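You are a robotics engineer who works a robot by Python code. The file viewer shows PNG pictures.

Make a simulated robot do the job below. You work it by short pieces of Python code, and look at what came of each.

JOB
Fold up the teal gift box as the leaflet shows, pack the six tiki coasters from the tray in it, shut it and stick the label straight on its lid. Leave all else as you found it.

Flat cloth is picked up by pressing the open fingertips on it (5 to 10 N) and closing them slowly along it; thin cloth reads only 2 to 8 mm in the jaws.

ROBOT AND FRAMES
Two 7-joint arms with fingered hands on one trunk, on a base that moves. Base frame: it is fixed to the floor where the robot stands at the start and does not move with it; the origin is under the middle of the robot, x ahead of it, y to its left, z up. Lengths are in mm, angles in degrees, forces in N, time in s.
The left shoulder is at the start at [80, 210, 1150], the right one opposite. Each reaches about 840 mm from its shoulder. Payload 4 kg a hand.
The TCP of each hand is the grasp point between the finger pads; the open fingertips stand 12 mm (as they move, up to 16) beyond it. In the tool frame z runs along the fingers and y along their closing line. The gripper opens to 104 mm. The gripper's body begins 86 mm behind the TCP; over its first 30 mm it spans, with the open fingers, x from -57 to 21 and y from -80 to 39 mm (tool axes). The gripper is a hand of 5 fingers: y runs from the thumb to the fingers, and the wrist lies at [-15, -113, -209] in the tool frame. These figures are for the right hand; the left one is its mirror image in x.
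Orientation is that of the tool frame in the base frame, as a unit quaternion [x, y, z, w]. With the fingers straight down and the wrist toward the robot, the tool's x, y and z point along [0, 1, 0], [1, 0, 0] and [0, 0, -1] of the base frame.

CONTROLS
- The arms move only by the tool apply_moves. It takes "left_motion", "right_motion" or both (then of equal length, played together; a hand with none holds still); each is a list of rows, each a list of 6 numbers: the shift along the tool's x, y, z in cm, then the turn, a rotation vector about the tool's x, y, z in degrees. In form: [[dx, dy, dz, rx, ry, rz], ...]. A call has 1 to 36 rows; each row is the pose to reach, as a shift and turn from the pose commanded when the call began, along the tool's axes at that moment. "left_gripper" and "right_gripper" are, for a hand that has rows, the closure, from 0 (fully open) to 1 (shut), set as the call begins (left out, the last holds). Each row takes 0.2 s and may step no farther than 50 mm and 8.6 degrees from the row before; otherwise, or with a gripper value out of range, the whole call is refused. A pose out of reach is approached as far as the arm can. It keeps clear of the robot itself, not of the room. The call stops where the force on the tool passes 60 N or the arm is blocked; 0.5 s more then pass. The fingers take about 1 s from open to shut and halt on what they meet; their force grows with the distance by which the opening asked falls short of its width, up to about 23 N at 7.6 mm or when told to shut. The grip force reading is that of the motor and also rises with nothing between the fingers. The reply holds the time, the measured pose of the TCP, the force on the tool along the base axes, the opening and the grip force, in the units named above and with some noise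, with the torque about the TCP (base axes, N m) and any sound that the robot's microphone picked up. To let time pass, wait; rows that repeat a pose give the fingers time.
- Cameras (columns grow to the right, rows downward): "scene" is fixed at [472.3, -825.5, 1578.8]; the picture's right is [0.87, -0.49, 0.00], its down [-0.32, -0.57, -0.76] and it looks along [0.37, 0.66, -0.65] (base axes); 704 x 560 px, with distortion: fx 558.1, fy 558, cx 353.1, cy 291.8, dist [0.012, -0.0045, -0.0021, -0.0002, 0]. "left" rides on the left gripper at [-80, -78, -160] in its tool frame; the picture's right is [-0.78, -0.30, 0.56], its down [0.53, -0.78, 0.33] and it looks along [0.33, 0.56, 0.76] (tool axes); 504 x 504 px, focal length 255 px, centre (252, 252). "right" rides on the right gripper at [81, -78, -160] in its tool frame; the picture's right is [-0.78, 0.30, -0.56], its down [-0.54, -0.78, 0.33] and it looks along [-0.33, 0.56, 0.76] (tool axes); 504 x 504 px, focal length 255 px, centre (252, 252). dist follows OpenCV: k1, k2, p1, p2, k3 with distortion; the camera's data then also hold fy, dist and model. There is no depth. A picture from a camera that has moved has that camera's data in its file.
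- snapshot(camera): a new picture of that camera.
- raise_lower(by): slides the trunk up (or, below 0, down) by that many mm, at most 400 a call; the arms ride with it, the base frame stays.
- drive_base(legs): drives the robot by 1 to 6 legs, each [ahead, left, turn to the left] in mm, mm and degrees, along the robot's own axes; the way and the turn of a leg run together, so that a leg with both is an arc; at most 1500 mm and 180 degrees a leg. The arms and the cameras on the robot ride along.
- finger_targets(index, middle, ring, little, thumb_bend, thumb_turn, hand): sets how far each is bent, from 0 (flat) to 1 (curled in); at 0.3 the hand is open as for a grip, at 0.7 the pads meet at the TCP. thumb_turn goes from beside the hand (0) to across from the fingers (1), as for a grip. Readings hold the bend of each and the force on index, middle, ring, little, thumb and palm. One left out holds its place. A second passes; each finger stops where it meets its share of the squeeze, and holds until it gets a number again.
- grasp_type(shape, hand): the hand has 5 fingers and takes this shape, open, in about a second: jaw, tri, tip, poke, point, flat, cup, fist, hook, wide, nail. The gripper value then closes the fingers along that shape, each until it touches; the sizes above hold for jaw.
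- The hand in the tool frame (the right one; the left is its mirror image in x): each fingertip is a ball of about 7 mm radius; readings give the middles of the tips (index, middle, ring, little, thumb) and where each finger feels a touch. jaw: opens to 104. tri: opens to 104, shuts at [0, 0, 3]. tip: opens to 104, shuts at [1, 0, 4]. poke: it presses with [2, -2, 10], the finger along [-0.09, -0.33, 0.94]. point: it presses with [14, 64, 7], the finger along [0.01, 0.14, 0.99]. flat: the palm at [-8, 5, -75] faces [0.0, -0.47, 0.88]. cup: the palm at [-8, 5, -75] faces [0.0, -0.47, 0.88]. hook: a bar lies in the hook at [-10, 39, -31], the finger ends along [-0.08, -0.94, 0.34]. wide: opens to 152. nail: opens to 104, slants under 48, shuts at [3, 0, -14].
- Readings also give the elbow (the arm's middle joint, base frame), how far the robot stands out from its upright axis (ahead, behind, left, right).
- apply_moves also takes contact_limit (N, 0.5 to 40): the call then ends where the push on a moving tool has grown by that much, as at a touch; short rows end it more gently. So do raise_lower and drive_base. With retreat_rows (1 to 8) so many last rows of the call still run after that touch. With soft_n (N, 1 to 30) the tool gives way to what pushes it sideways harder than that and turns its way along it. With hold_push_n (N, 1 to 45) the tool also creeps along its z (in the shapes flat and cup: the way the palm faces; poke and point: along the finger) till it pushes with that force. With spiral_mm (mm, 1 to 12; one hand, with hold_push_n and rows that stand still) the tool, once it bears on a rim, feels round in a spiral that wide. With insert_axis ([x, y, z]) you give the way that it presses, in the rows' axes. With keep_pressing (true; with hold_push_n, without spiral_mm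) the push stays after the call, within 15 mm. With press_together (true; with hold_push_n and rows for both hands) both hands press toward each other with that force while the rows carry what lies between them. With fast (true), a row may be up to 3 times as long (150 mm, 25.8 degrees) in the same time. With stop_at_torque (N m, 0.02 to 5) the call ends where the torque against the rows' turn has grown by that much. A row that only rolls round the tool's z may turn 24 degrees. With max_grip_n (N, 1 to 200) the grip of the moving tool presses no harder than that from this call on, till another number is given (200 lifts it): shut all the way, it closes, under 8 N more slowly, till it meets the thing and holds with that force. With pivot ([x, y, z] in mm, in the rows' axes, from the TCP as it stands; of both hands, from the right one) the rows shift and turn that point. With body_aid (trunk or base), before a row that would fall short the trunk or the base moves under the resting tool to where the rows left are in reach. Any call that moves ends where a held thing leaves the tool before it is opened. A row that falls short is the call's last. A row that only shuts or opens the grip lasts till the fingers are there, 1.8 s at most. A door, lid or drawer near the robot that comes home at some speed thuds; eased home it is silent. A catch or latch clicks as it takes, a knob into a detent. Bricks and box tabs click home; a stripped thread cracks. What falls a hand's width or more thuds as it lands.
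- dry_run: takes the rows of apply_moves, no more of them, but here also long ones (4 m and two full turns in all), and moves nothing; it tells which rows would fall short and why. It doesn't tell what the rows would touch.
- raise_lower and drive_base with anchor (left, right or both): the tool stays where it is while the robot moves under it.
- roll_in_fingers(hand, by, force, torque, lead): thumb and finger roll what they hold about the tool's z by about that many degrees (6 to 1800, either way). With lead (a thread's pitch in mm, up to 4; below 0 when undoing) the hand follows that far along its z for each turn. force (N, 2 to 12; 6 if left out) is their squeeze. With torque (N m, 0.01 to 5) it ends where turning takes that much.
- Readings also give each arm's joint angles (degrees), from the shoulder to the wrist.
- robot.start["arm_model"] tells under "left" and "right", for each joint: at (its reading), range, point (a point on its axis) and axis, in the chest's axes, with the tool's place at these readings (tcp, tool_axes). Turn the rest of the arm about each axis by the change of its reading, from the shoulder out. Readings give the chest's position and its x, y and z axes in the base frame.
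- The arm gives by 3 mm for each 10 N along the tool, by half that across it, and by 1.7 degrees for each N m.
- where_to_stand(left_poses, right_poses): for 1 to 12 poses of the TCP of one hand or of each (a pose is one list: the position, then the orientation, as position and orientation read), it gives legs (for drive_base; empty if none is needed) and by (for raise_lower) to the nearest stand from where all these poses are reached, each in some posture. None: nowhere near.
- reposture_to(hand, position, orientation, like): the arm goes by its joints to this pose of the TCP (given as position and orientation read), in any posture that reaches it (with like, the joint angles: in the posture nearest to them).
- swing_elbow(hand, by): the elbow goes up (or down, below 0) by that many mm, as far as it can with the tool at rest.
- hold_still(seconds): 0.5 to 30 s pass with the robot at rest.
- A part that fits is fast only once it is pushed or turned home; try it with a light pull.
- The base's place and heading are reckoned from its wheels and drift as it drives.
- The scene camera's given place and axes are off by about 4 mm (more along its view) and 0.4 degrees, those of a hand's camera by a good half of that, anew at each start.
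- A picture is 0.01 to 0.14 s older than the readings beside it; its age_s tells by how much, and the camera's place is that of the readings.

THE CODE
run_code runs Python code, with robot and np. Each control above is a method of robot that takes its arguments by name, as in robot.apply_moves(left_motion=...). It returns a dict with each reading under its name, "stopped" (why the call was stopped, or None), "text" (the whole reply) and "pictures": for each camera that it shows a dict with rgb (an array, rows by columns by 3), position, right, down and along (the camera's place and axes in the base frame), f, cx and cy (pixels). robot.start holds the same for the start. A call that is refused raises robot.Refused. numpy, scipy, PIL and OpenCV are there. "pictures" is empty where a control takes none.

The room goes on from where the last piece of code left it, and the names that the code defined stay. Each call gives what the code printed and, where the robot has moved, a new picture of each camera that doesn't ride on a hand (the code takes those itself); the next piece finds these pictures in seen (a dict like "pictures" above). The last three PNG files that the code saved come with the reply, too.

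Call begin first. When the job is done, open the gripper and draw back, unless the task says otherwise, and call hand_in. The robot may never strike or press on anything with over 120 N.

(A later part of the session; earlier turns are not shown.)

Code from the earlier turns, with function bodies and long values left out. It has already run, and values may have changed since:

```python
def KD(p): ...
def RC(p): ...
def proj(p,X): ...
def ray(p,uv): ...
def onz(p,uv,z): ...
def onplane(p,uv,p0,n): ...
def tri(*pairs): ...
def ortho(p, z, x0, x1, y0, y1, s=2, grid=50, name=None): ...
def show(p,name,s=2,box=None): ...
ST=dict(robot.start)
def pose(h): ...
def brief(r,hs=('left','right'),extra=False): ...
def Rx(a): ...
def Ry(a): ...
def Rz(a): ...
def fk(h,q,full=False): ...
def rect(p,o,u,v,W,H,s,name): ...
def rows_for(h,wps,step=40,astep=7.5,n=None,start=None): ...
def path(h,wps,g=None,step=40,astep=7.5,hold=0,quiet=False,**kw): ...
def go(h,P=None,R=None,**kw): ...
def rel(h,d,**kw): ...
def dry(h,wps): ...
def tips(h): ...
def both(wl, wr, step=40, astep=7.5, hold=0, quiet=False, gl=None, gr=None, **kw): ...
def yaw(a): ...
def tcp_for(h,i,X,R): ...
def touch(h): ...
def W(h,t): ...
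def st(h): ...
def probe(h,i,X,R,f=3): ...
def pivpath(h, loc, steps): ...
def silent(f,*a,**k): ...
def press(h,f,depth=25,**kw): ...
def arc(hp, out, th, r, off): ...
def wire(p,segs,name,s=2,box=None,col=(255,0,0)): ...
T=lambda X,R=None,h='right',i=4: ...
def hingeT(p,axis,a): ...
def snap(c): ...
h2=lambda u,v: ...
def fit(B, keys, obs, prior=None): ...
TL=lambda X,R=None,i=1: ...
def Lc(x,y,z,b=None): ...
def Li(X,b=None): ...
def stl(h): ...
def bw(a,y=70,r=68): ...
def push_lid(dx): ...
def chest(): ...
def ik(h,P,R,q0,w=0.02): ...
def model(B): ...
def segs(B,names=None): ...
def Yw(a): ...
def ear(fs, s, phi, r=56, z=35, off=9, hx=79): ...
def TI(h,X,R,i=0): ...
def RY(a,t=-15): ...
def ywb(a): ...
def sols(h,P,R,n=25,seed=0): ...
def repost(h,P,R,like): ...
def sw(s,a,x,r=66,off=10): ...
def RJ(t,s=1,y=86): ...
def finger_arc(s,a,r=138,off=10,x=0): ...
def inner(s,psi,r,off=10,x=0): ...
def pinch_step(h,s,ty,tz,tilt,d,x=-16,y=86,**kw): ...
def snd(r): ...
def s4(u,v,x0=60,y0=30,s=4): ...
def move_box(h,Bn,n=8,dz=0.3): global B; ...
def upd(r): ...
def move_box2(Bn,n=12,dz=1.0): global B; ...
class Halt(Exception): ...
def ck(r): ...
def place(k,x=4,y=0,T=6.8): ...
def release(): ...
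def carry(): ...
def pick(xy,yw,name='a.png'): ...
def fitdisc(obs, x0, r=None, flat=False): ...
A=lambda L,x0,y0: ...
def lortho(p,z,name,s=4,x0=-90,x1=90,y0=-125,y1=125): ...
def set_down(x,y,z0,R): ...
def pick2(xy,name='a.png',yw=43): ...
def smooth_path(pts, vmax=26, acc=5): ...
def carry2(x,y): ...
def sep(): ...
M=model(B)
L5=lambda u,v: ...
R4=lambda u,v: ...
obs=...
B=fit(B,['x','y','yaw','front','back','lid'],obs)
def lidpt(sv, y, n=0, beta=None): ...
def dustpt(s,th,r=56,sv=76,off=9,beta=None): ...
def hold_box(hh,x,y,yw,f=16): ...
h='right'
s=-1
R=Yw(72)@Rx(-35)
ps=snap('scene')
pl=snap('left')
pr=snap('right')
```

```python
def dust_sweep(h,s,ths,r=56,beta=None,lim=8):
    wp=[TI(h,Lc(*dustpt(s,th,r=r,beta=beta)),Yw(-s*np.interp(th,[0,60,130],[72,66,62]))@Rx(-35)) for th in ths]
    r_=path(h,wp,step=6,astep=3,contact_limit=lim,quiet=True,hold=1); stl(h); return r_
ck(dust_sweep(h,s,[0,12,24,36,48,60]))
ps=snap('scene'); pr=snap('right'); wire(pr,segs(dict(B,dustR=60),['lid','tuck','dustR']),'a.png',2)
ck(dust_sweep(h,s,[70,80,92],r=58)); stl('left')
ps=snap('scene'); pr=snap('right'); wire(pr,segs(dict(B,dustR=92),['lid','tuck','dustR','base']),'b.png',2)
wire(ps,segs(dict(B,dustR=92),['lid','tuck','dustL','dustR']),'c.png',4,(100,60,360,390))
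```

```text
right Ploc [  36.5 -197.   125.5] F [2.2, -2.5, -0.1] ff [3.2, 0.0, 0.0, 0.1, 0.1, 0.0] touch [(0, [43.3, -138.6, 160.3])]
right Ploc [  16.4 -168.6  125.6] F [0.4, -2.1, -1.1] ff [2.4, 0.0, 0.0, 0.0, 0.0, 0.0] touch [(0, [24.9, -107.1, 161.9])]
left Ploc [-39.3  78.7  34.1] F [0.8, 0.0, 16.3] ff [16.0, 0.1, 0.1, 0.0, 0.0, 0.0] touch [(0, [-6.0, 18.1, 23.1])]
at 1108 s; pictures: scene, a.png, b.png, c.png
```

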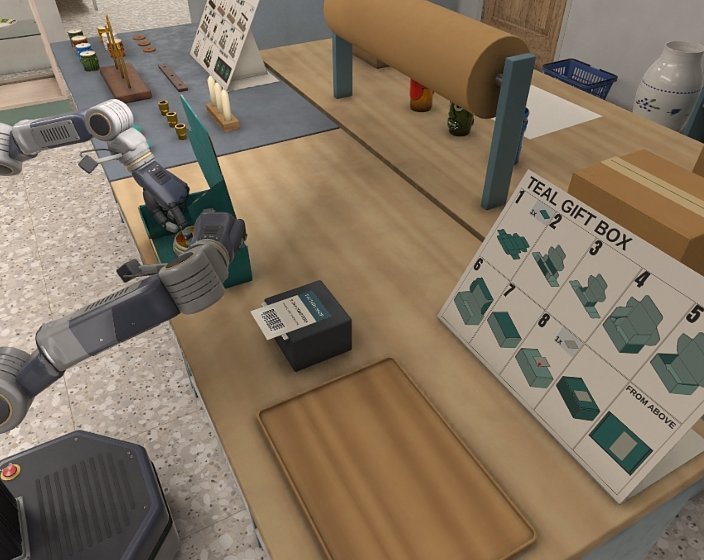

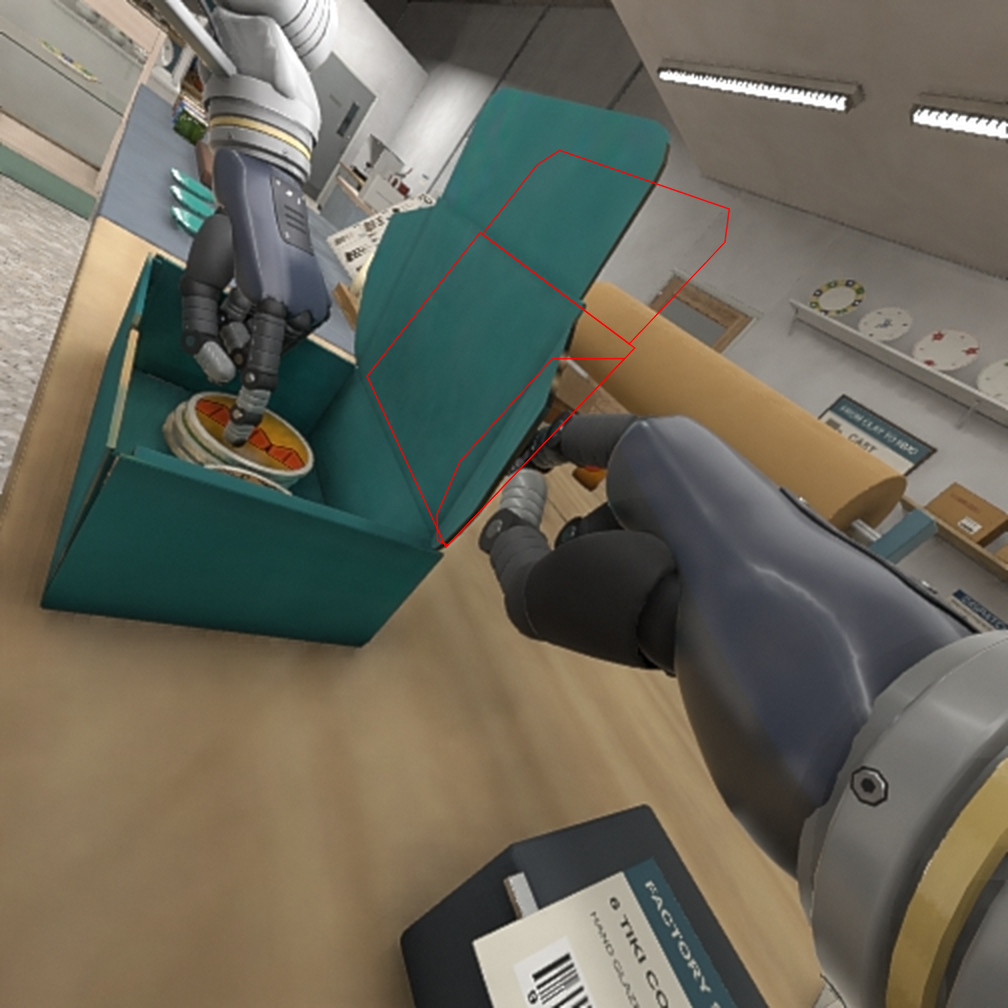

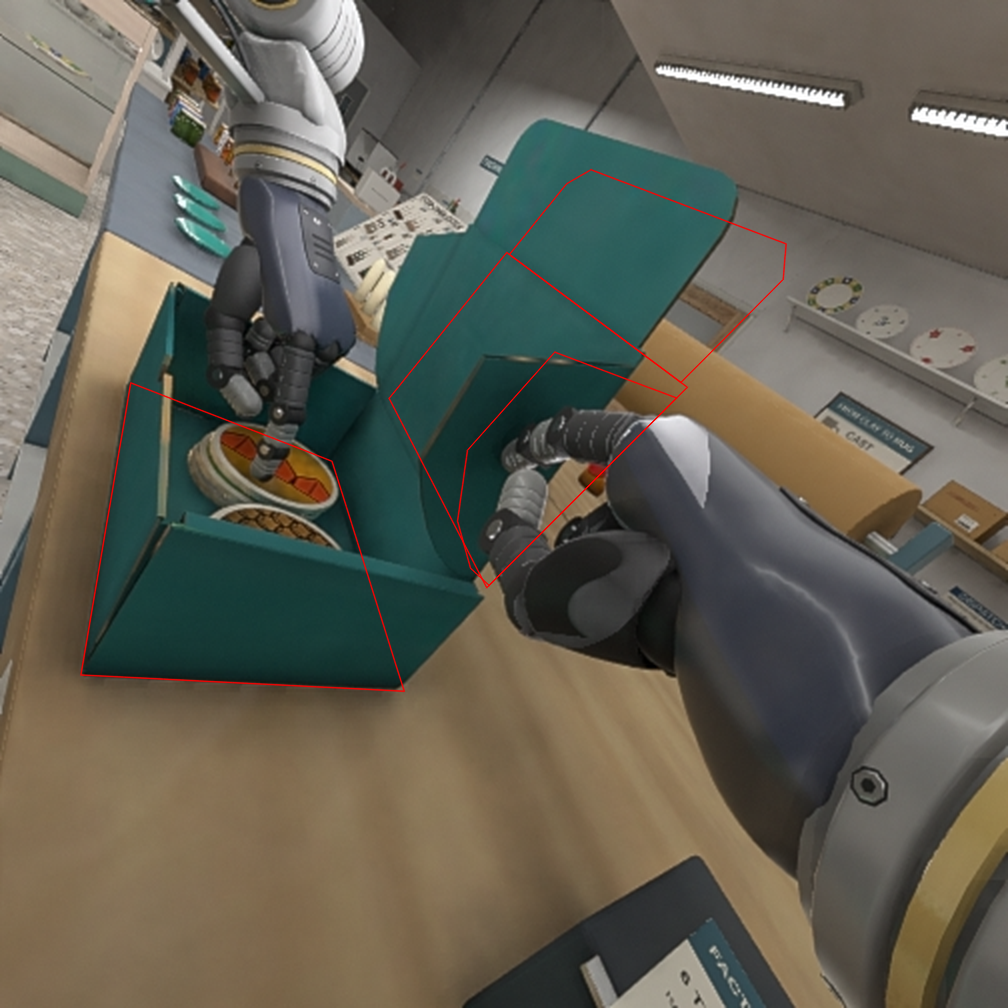

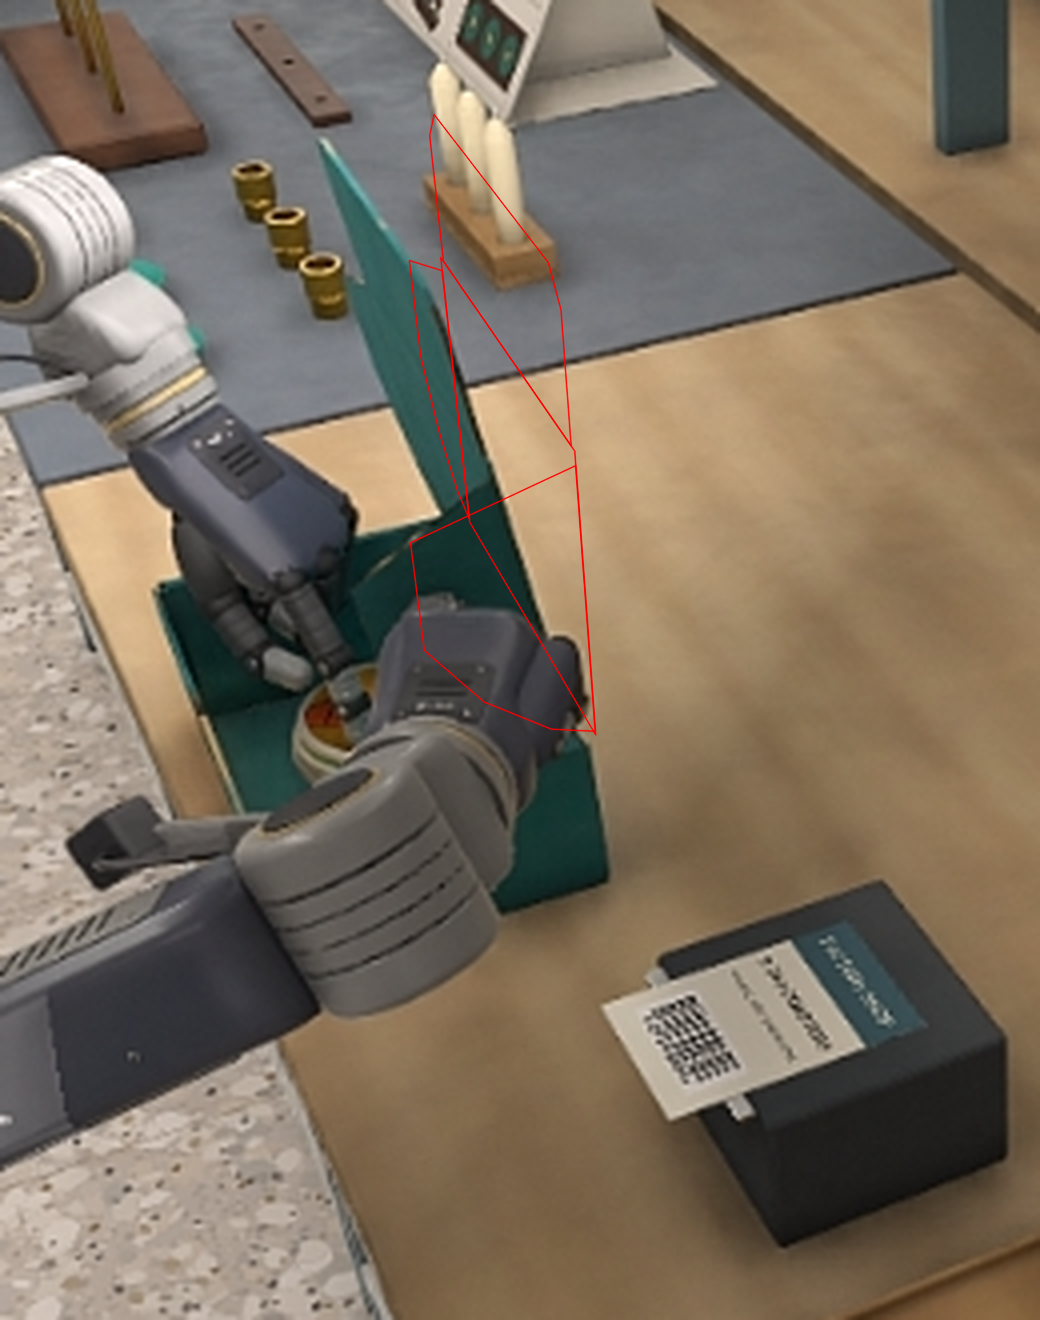

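```python
ck(dust_sweep(h,s,[100,108,116,122],r=58))
ps=snap('scene'); pr=snap('right'); pl=snap('left')
wire(pr,segs(dict(B,dustR=122),['lid','tuck','dustR','base']),'b.png',2)
wire(ps,segs(dict(B,dustR=122),['lid','tuck','dustL','dustR']),'c.png',4,(100,60,360,390)); wire(pl,segs(dict(B,dustR=122),['lid','tuck','dustR','base']),'a.png',2)
```

```text
right Ploc [  20.5 -137.9  122.5] F [-0.8, -2.4, 0.2] ff [2.5, 0.1, 0.0, 0.0, 0.0, 0.0] touch [(0, [39.6, -80.5, 157.5])]
at 1110 s; pictures: scene, b.png, c.png, a.png
```

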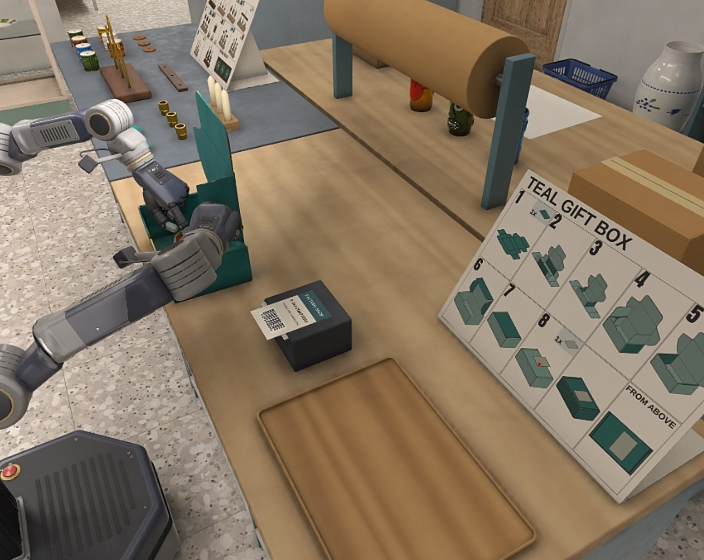

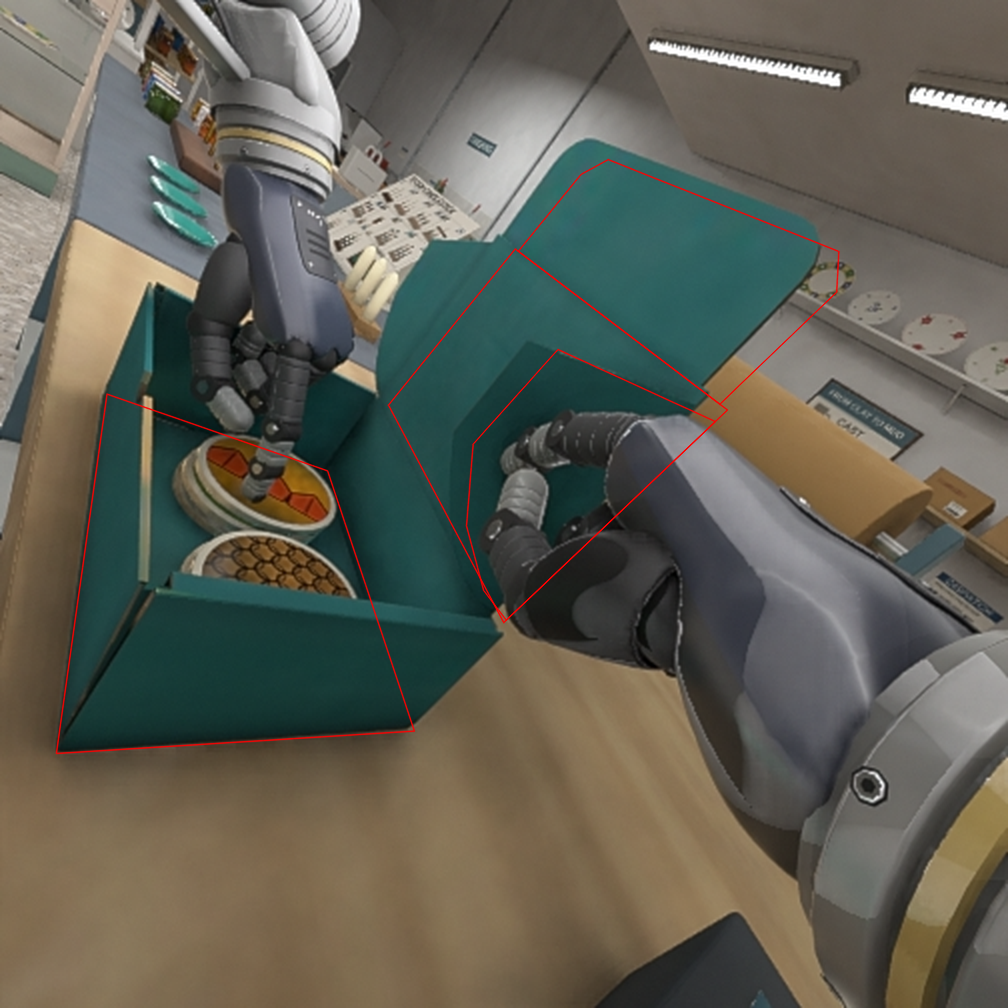

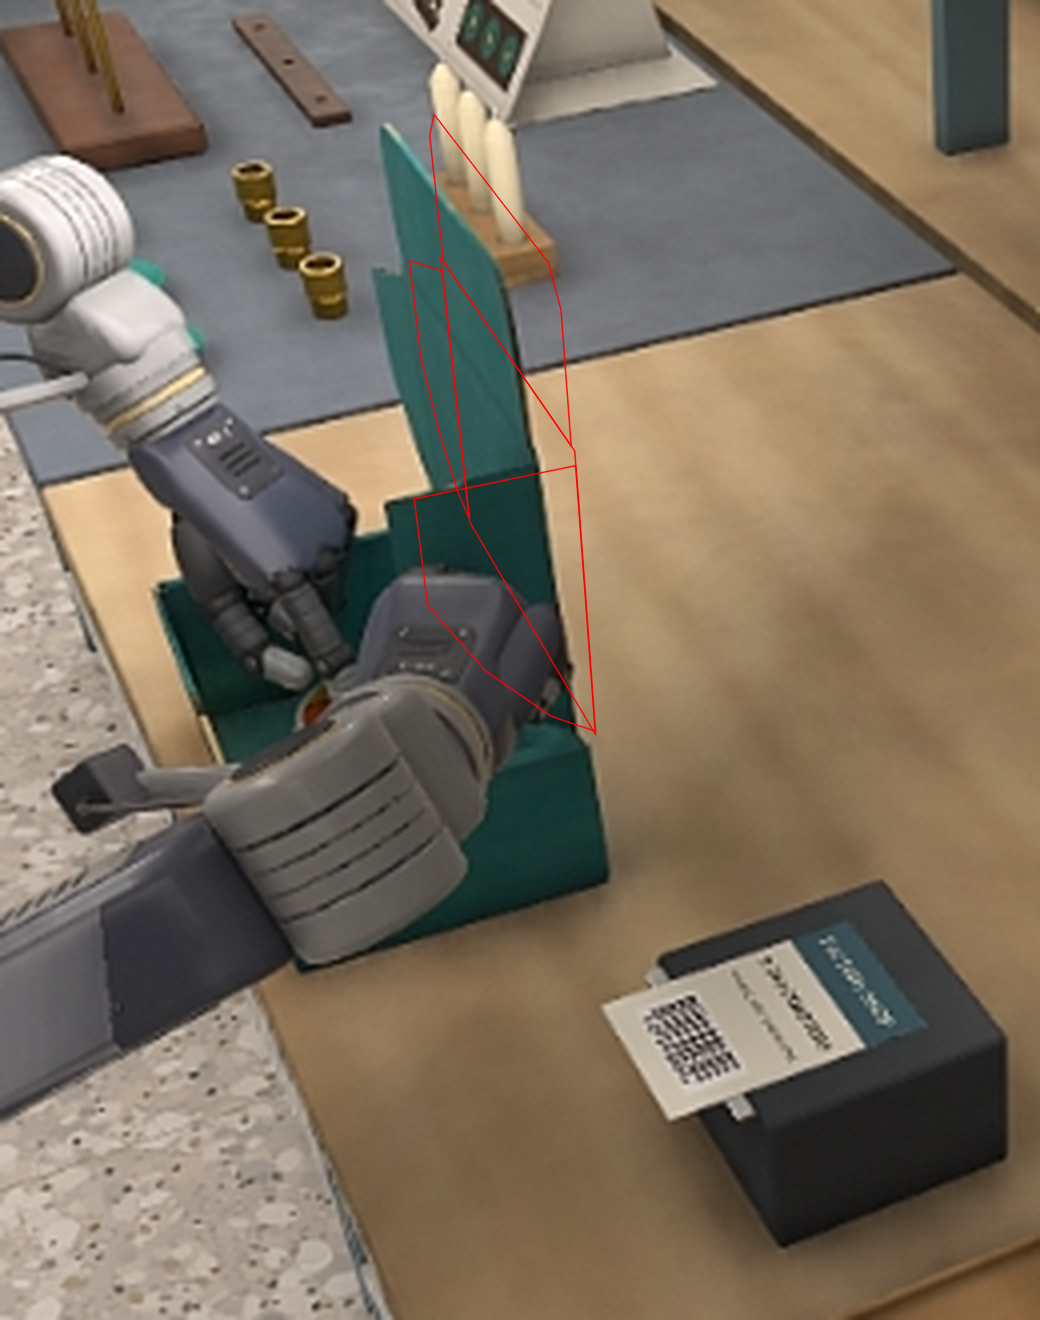

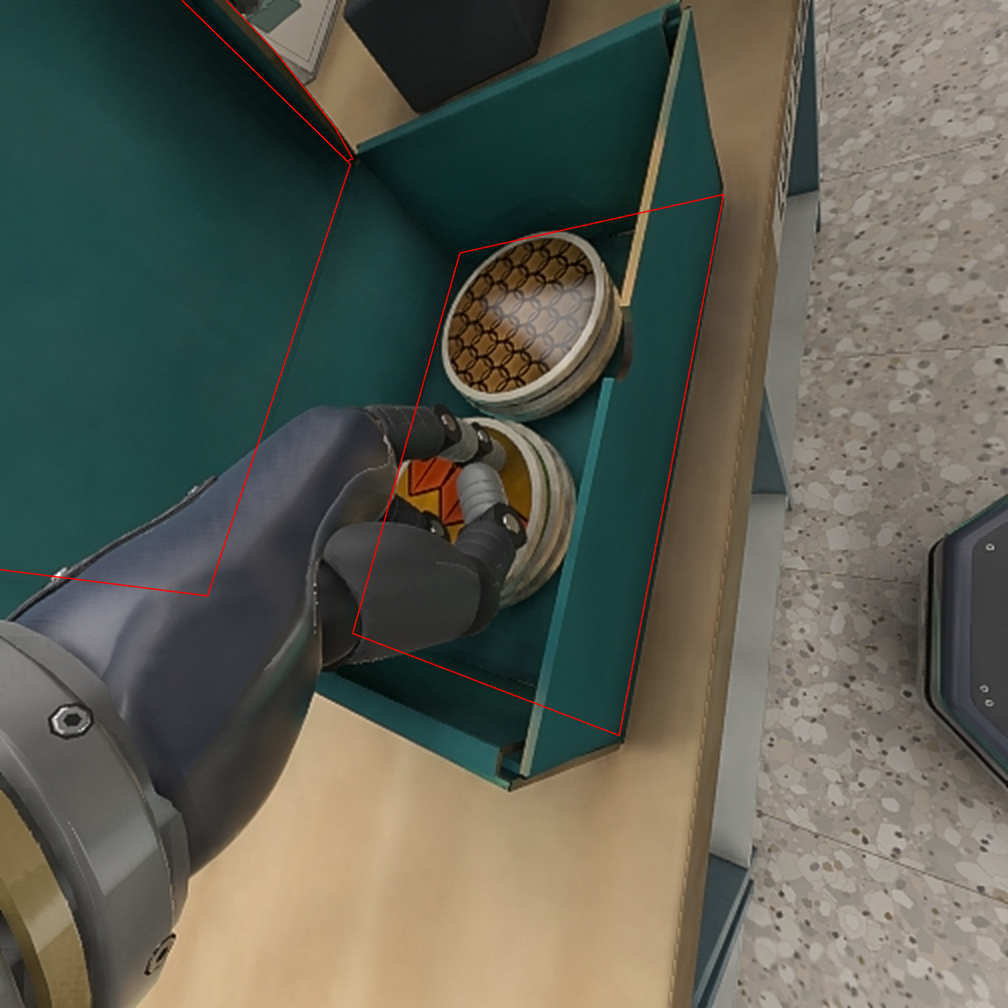

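```python
S4=lambda u,v: s4(u,v,100,60,4)
obs=[(pr,'dustR',4,h2(529,342)),(pr,'dustR',3,h2(455,433)),(pr,'lid',2,h2(508,238)),(pr,'lid',3,h2(710,394)),(ps,'dustR',4,S4(386,503)),(pr,'dustL',4,h2(429,241))]
b=fit(dict(B,dustR=125),['back','lid','dustR'],obs)
ck(dust_sweep(h,s,[110,98,86,76],r=58))
ck(path(h,[TI(h,Lc(10,-175,175),Yw(55)@Rx(-25))],step=20,quiet=True))
ps=snap('scene'); pr=snap('right'); pl=snap('left')
b=dict(b,dustR=90)
wire(pr,segs(b,['lid','tuck','dustR','base']),'b.png',2)
wire(ps,segs(b,['lid','tuck','dustL','dustR']),'c.png',4,(100,60,360,390)); wire(pl,segs(b,['lid','tuck','dustR','base']),'a.png',2)
```

```text
{'back': 91.6, 'lid': -1.8, 'dustR': 128.7} res [ 1.2 -2.2 -0.9  1.5 -3.8 -2.2  2.3 -0.1  1.5 -0.2  3.9 -0.8]
right Ploc [  26.4 -183.1  125.8] F [1.1, 0.8, -0.6] ff [0.0, 0.0, 0.0, 0.0, 0.0, 0.0] touch []
at 1118 s; pictures: scene, b.png, c.png, a.png
```

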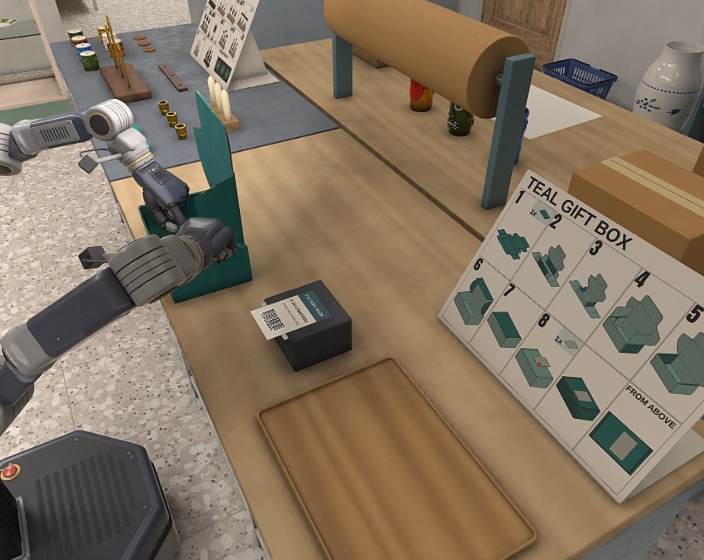

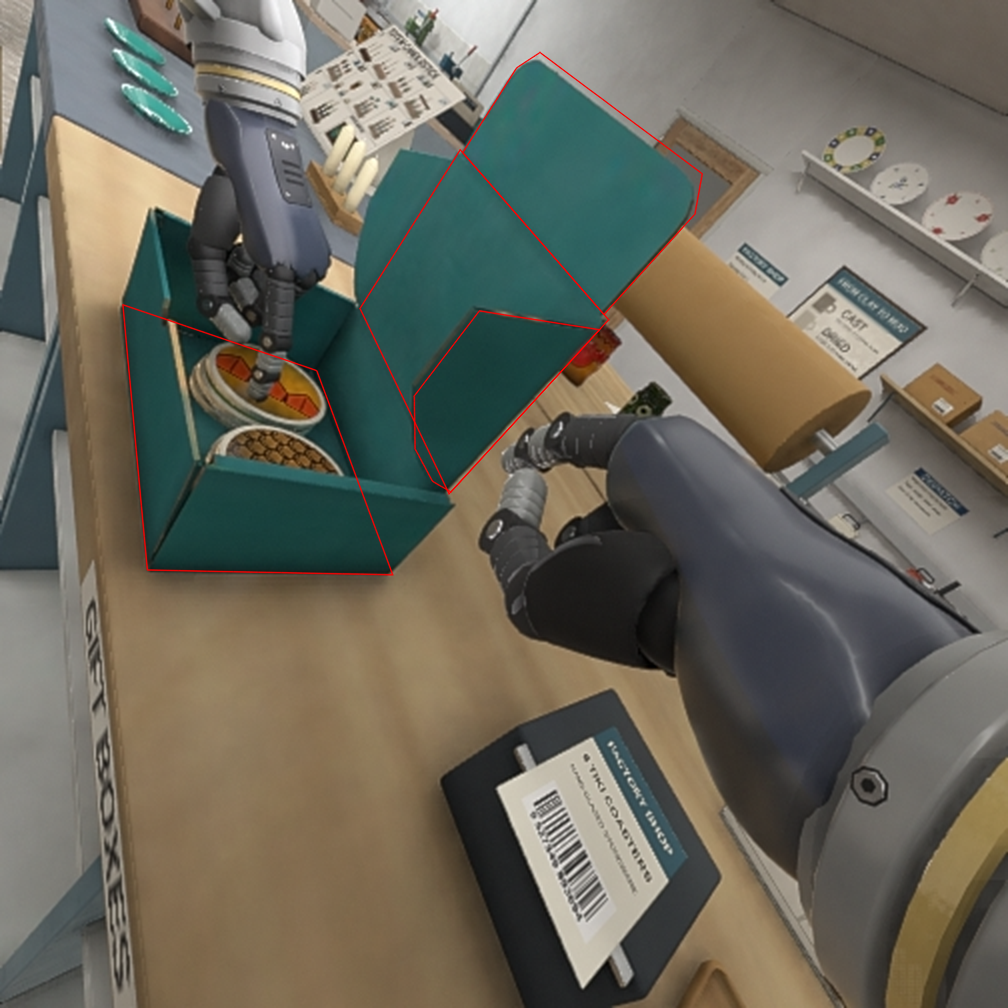

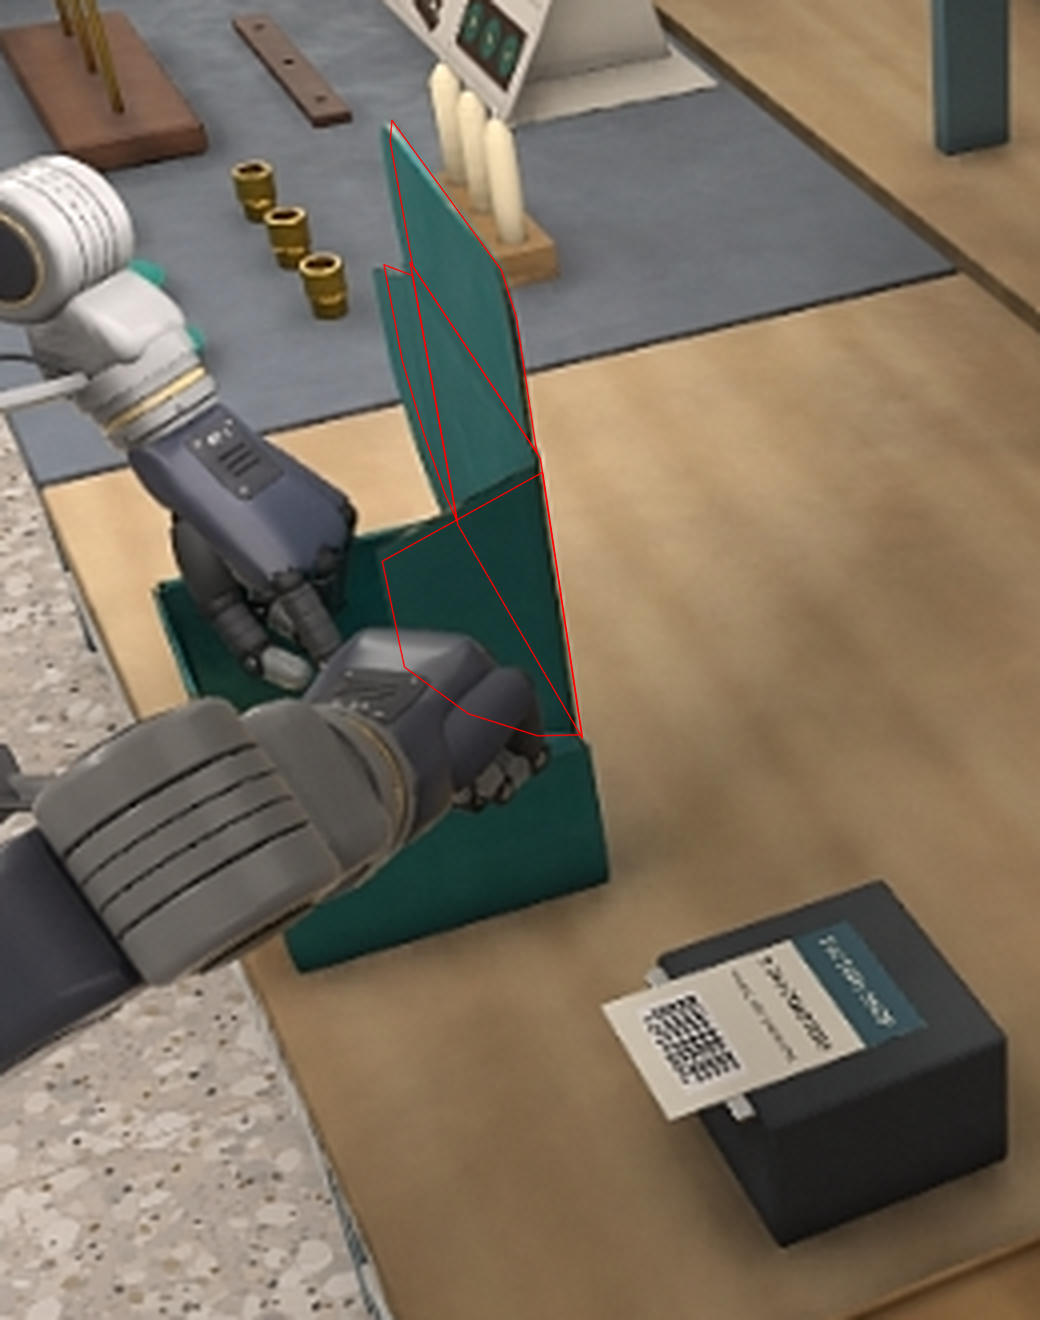

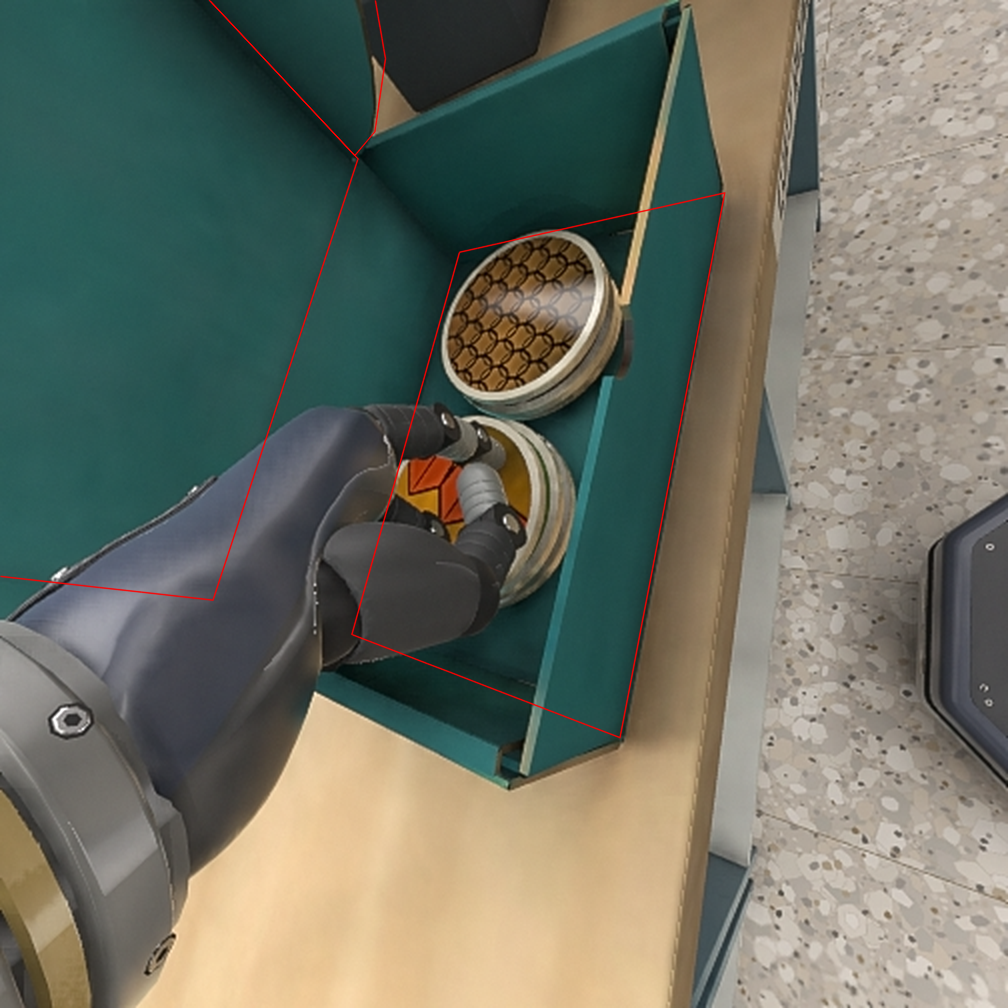

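```python
B.update(back=90,lid=0,dustR=93)
X=Li(tips('left'))[0]; RL=pose('left')[1]
ck(path('left',[TI('left',Lc(X[0]-2,X[1]+2,45),RL),TI('left',Lc(-15,35,130),RL)],step=15,quiet=True))
R=Yw(-72)@Rx(-35)
ck(path('left',[TI('left',Lc(-25,170,170),Yw(-60)@Rx(-15)),TI('left',Lc(20,240,170),R),TI('left',Lc(101,228,158),R)],step=30,quiet=True)); print(ST['left_joint angles'])
ck(path('right',[TI('right',Lc(-45,-150,170),Yw(50)@Rx(-10)),TI('right',Lc(-45,-20,150),Yw(45)@Rx(8))],step=30,quiet=True))
hold_box('right',-12,33,45)
h='left'; s=1
ck(path(h,[TI(h,Lc(101,163,158),R)],step=8,contact_limit=3,quiet=True)); stl(h)
ps=snap('scene'); pl=snap('left'); pr=snap('right')
wire(pl,segs(B,['lid','tuck','dustL','dustR','base']),'b.png',2); wire(pr,segs(B,['lid','tuck','dustL','dustR','base']),'c.png',2)
```

```text
[36.4, 65.8, -41.7, 20.0, 108.6, -95.4, -101.5]
right Ploc [-47.2 -20.6  35.4] F [-3.5, -1.8, 15.6] ff [15.5, 0.1, 0.1, 0.2, 0.0, 0.1] touch [(0, [-8.1, 36.7, 24.3])]
[-12.3  34.   28.9]
left Ploc [101.1 217.4 120.7] F [1.0, 0.5, 0.0] ff [0.1, 0.0, 0.1, 0.1, 0.1, 0.0] touch []
at 1138 s; pictures: scene, b.png, c.png
```

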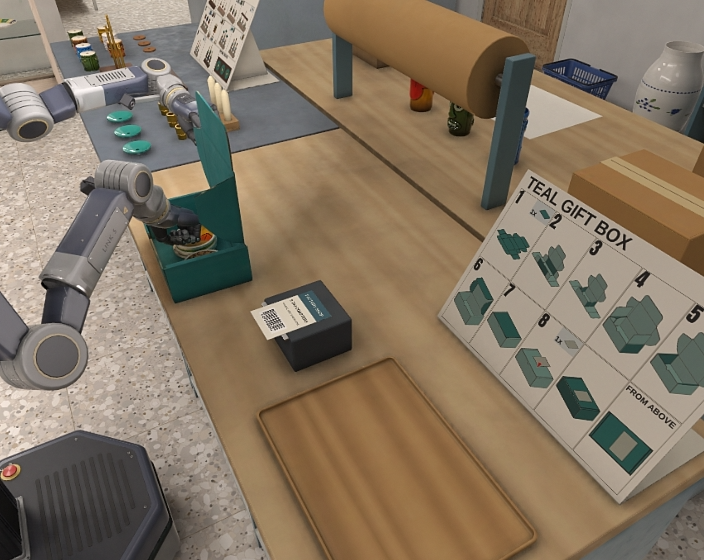

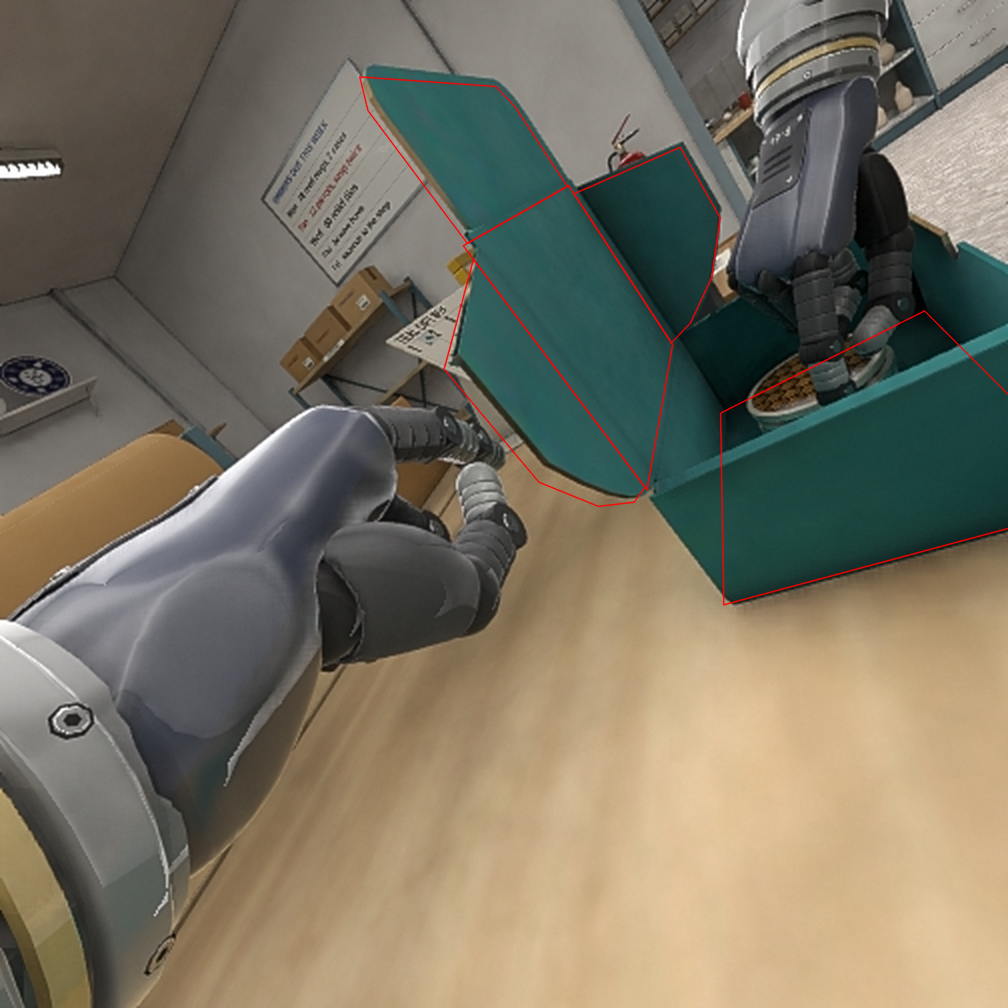

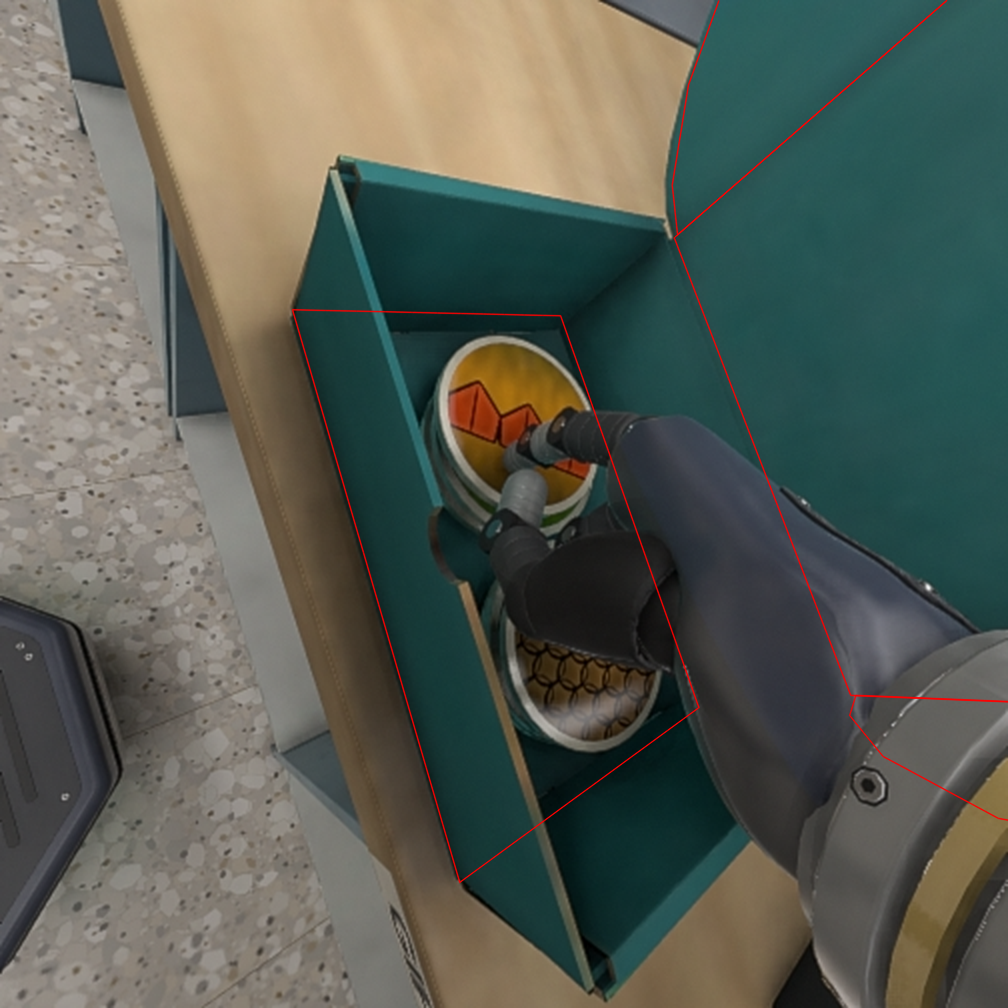

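```python
ck(dust_sweep(h,s,[0,12,24,36,48,60],r=55,beta=92))
ck(dust_sweep(h,s,[70,80,92],r=57,beta=92))
ck(dust_sweep(h,s,[100,108,116,121],r=57,beta=92)); stl('right')
ps=snap('scene'); pl=snap('left'); pr=snap('right')
b=dict(B,dustL=126)
wire(pl,segs(b,['lid','tuck','dustL','dustR','base']),'b.png',2); wire(ps,segs(b,['lid','tuck','dustL','dustR']),'c.png',4,(100,60,360,390))
```

```text
left Ploc [ 29.2 195.9 125.9] F [3.0, 4.4, -0.9] ff [4.1, 0.1, 0.1, 0.0, 0.0, 0.0] touch [(0, [37.4, 135.6, 160.1])]
left Ploc [ 12.  166.4 123.8] F [-0.3, 1.2, 0.3] ff [1.9, 0.0, 0.1, 0.0, 0.0, 0.1] touch [(0, [17.0, 101.6, 165.1])]
left Ploc [ 18.1 145.7 120.7] F [0.4, 2.7, -0.3] ff [2.4, 0.0, 0.1, 0.0, 0.0, 0.0] touch [(0, [36.3, 89.0, 156.3])]
right Ploc [-44.9 -19.5  35.2] F [-1.9, -0.9, 16.0] ff [15.5, 0.0, 0.0, 0.1, 0.0, 0.0] touch [(0, [-6.8, 37.7, 24.3])]
at 1146 s; pictures: scene, b.png, c.png
```

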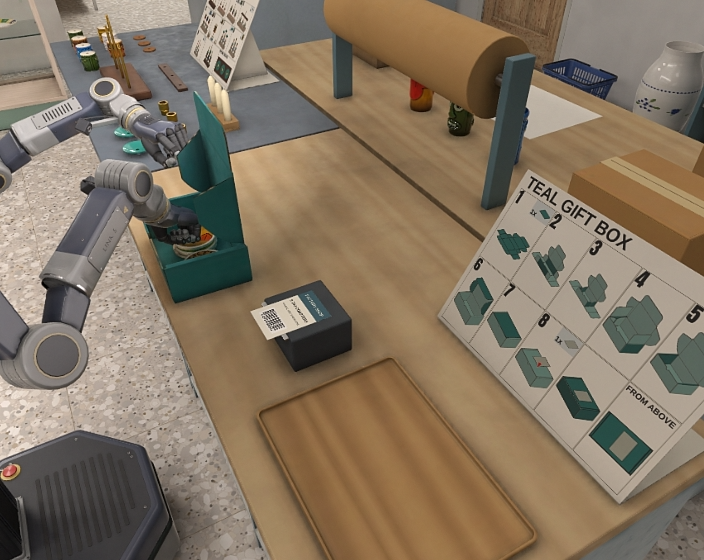

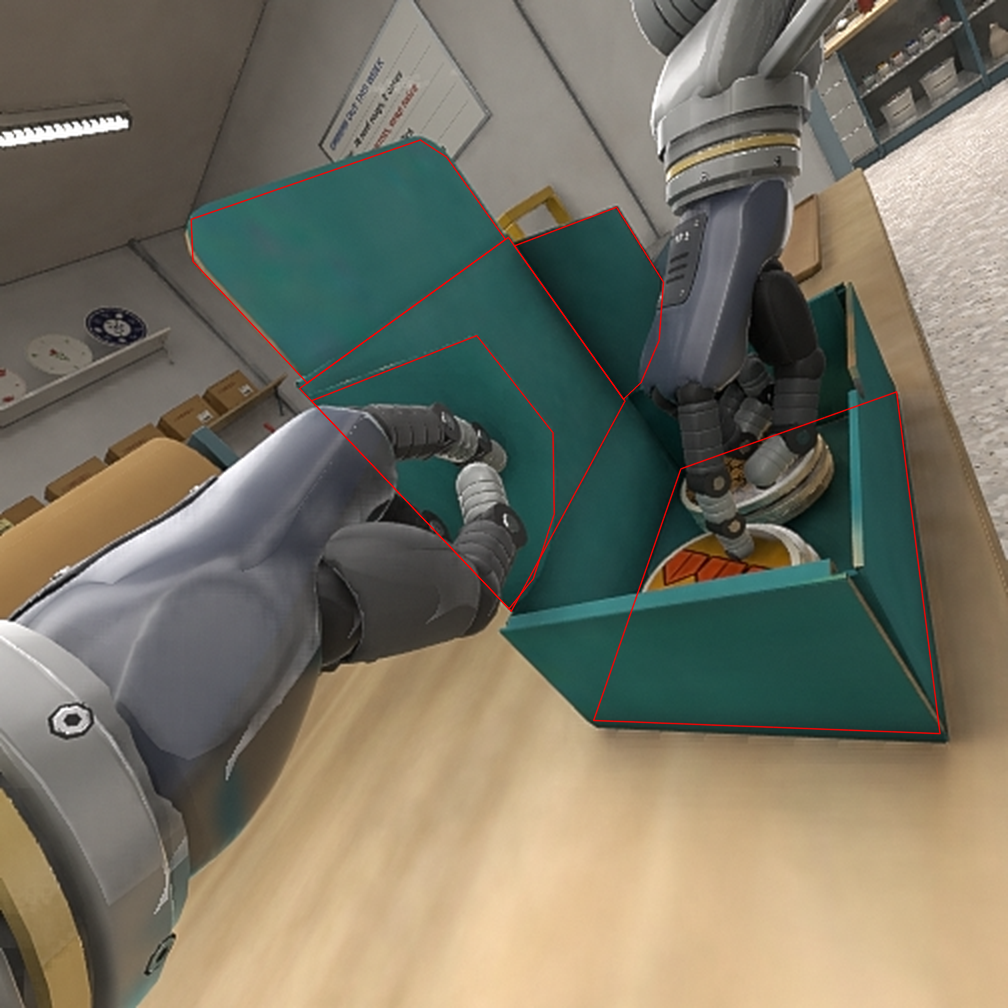

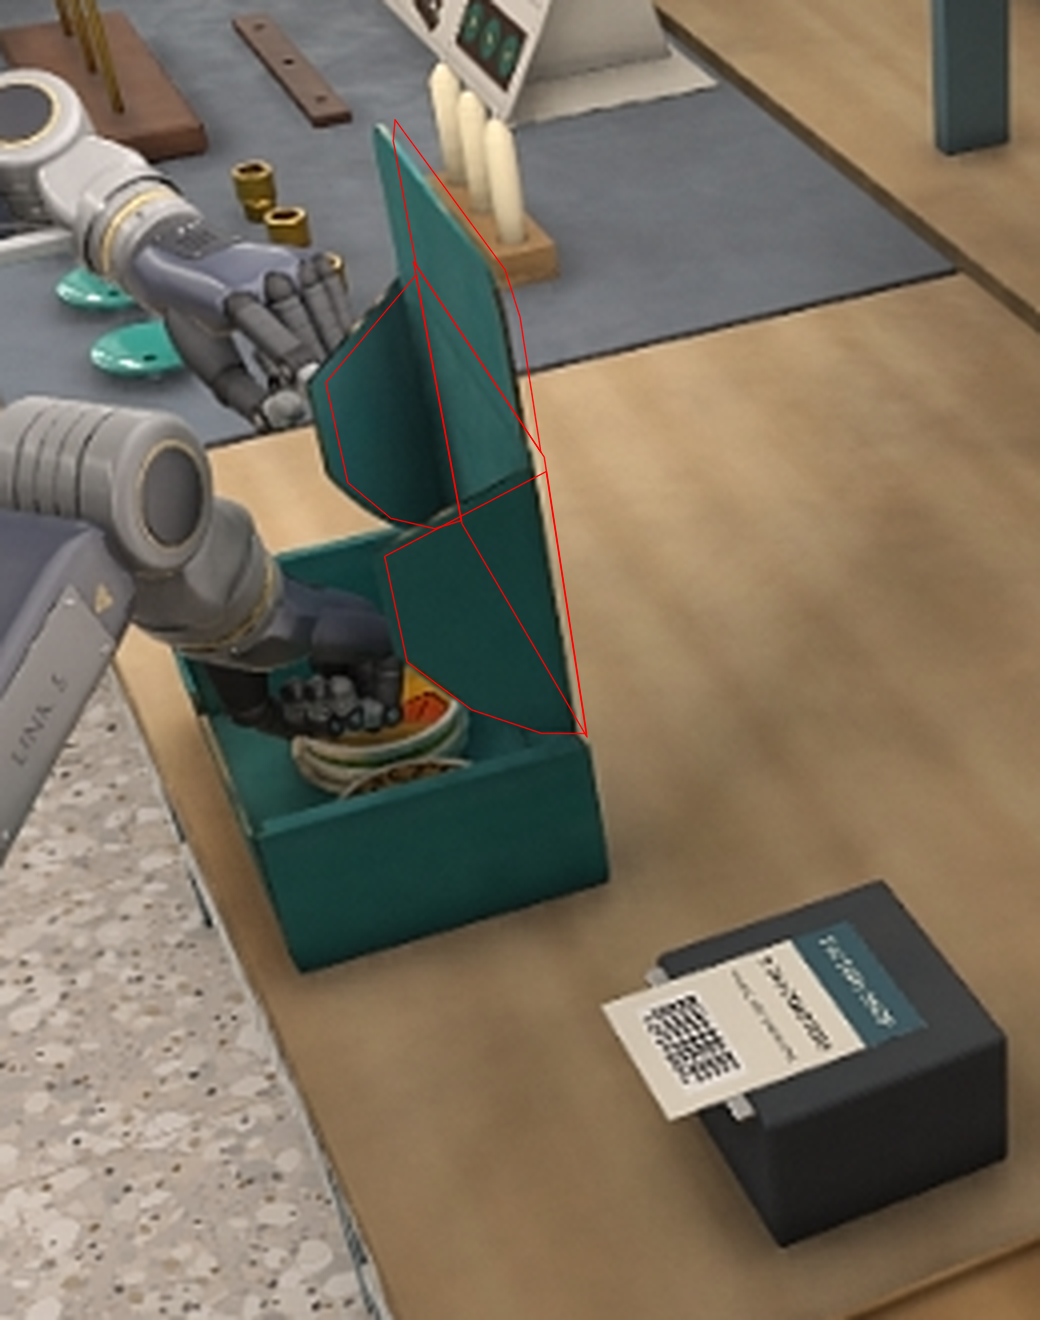

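```python
ck(dust_sweep(h,s,[127],r=57,beta=92))
ck(dust_sweep(h,s,[112,98,86,76],r=57,beta=92))
ck(path(h,[TI(h,Lc(0,175,175),Yw(-50)@Rx(-25))],step=20,quiet=True))
X=Li(tips('right'))[0]; RL=pose('right')[1]
ck(path('right',[TI('right',Lc(X[0]-2,X[1]-2,45),RL),TI('right',Lc(-25,20,130),RL),TI('right',Lc(-70,-100,160),Yw(30)@Rx(-10))],step=18,quiet=True))
ck(path(h,[TI(h,Lc(-70,125,160),Yw(-25)@Rx(-10))],step=20,quiet=True))
ps=snap('scene'); pl=snap('left'); pr=snap('right')
B.update(dustL=92)
wire(pl,segs(B,['lid','tuck','dustL','dustR','base']),'b.png',2); wire(pr,segs(B,['lid','tuck','dustL','dustR','base']),'c.png',2)
```

```text
left Ploc [ 15.9 132.7 122.5] F [-1.1, 1.8, 0.0] ff [2.3, 0.1, 0.0, 0.0, 0.1, 0.0] touch [(0, [35.0, 74.7, 158.2])]
left Ploc [ 18.4 182.1 124.8] F [0.3, -0.6, 0.0] ff [0.0, 0.0, 0.0, 0.0, 0.0, 0.0] touch []
at 1157 s; pictures: scene, b.png, c.png
```

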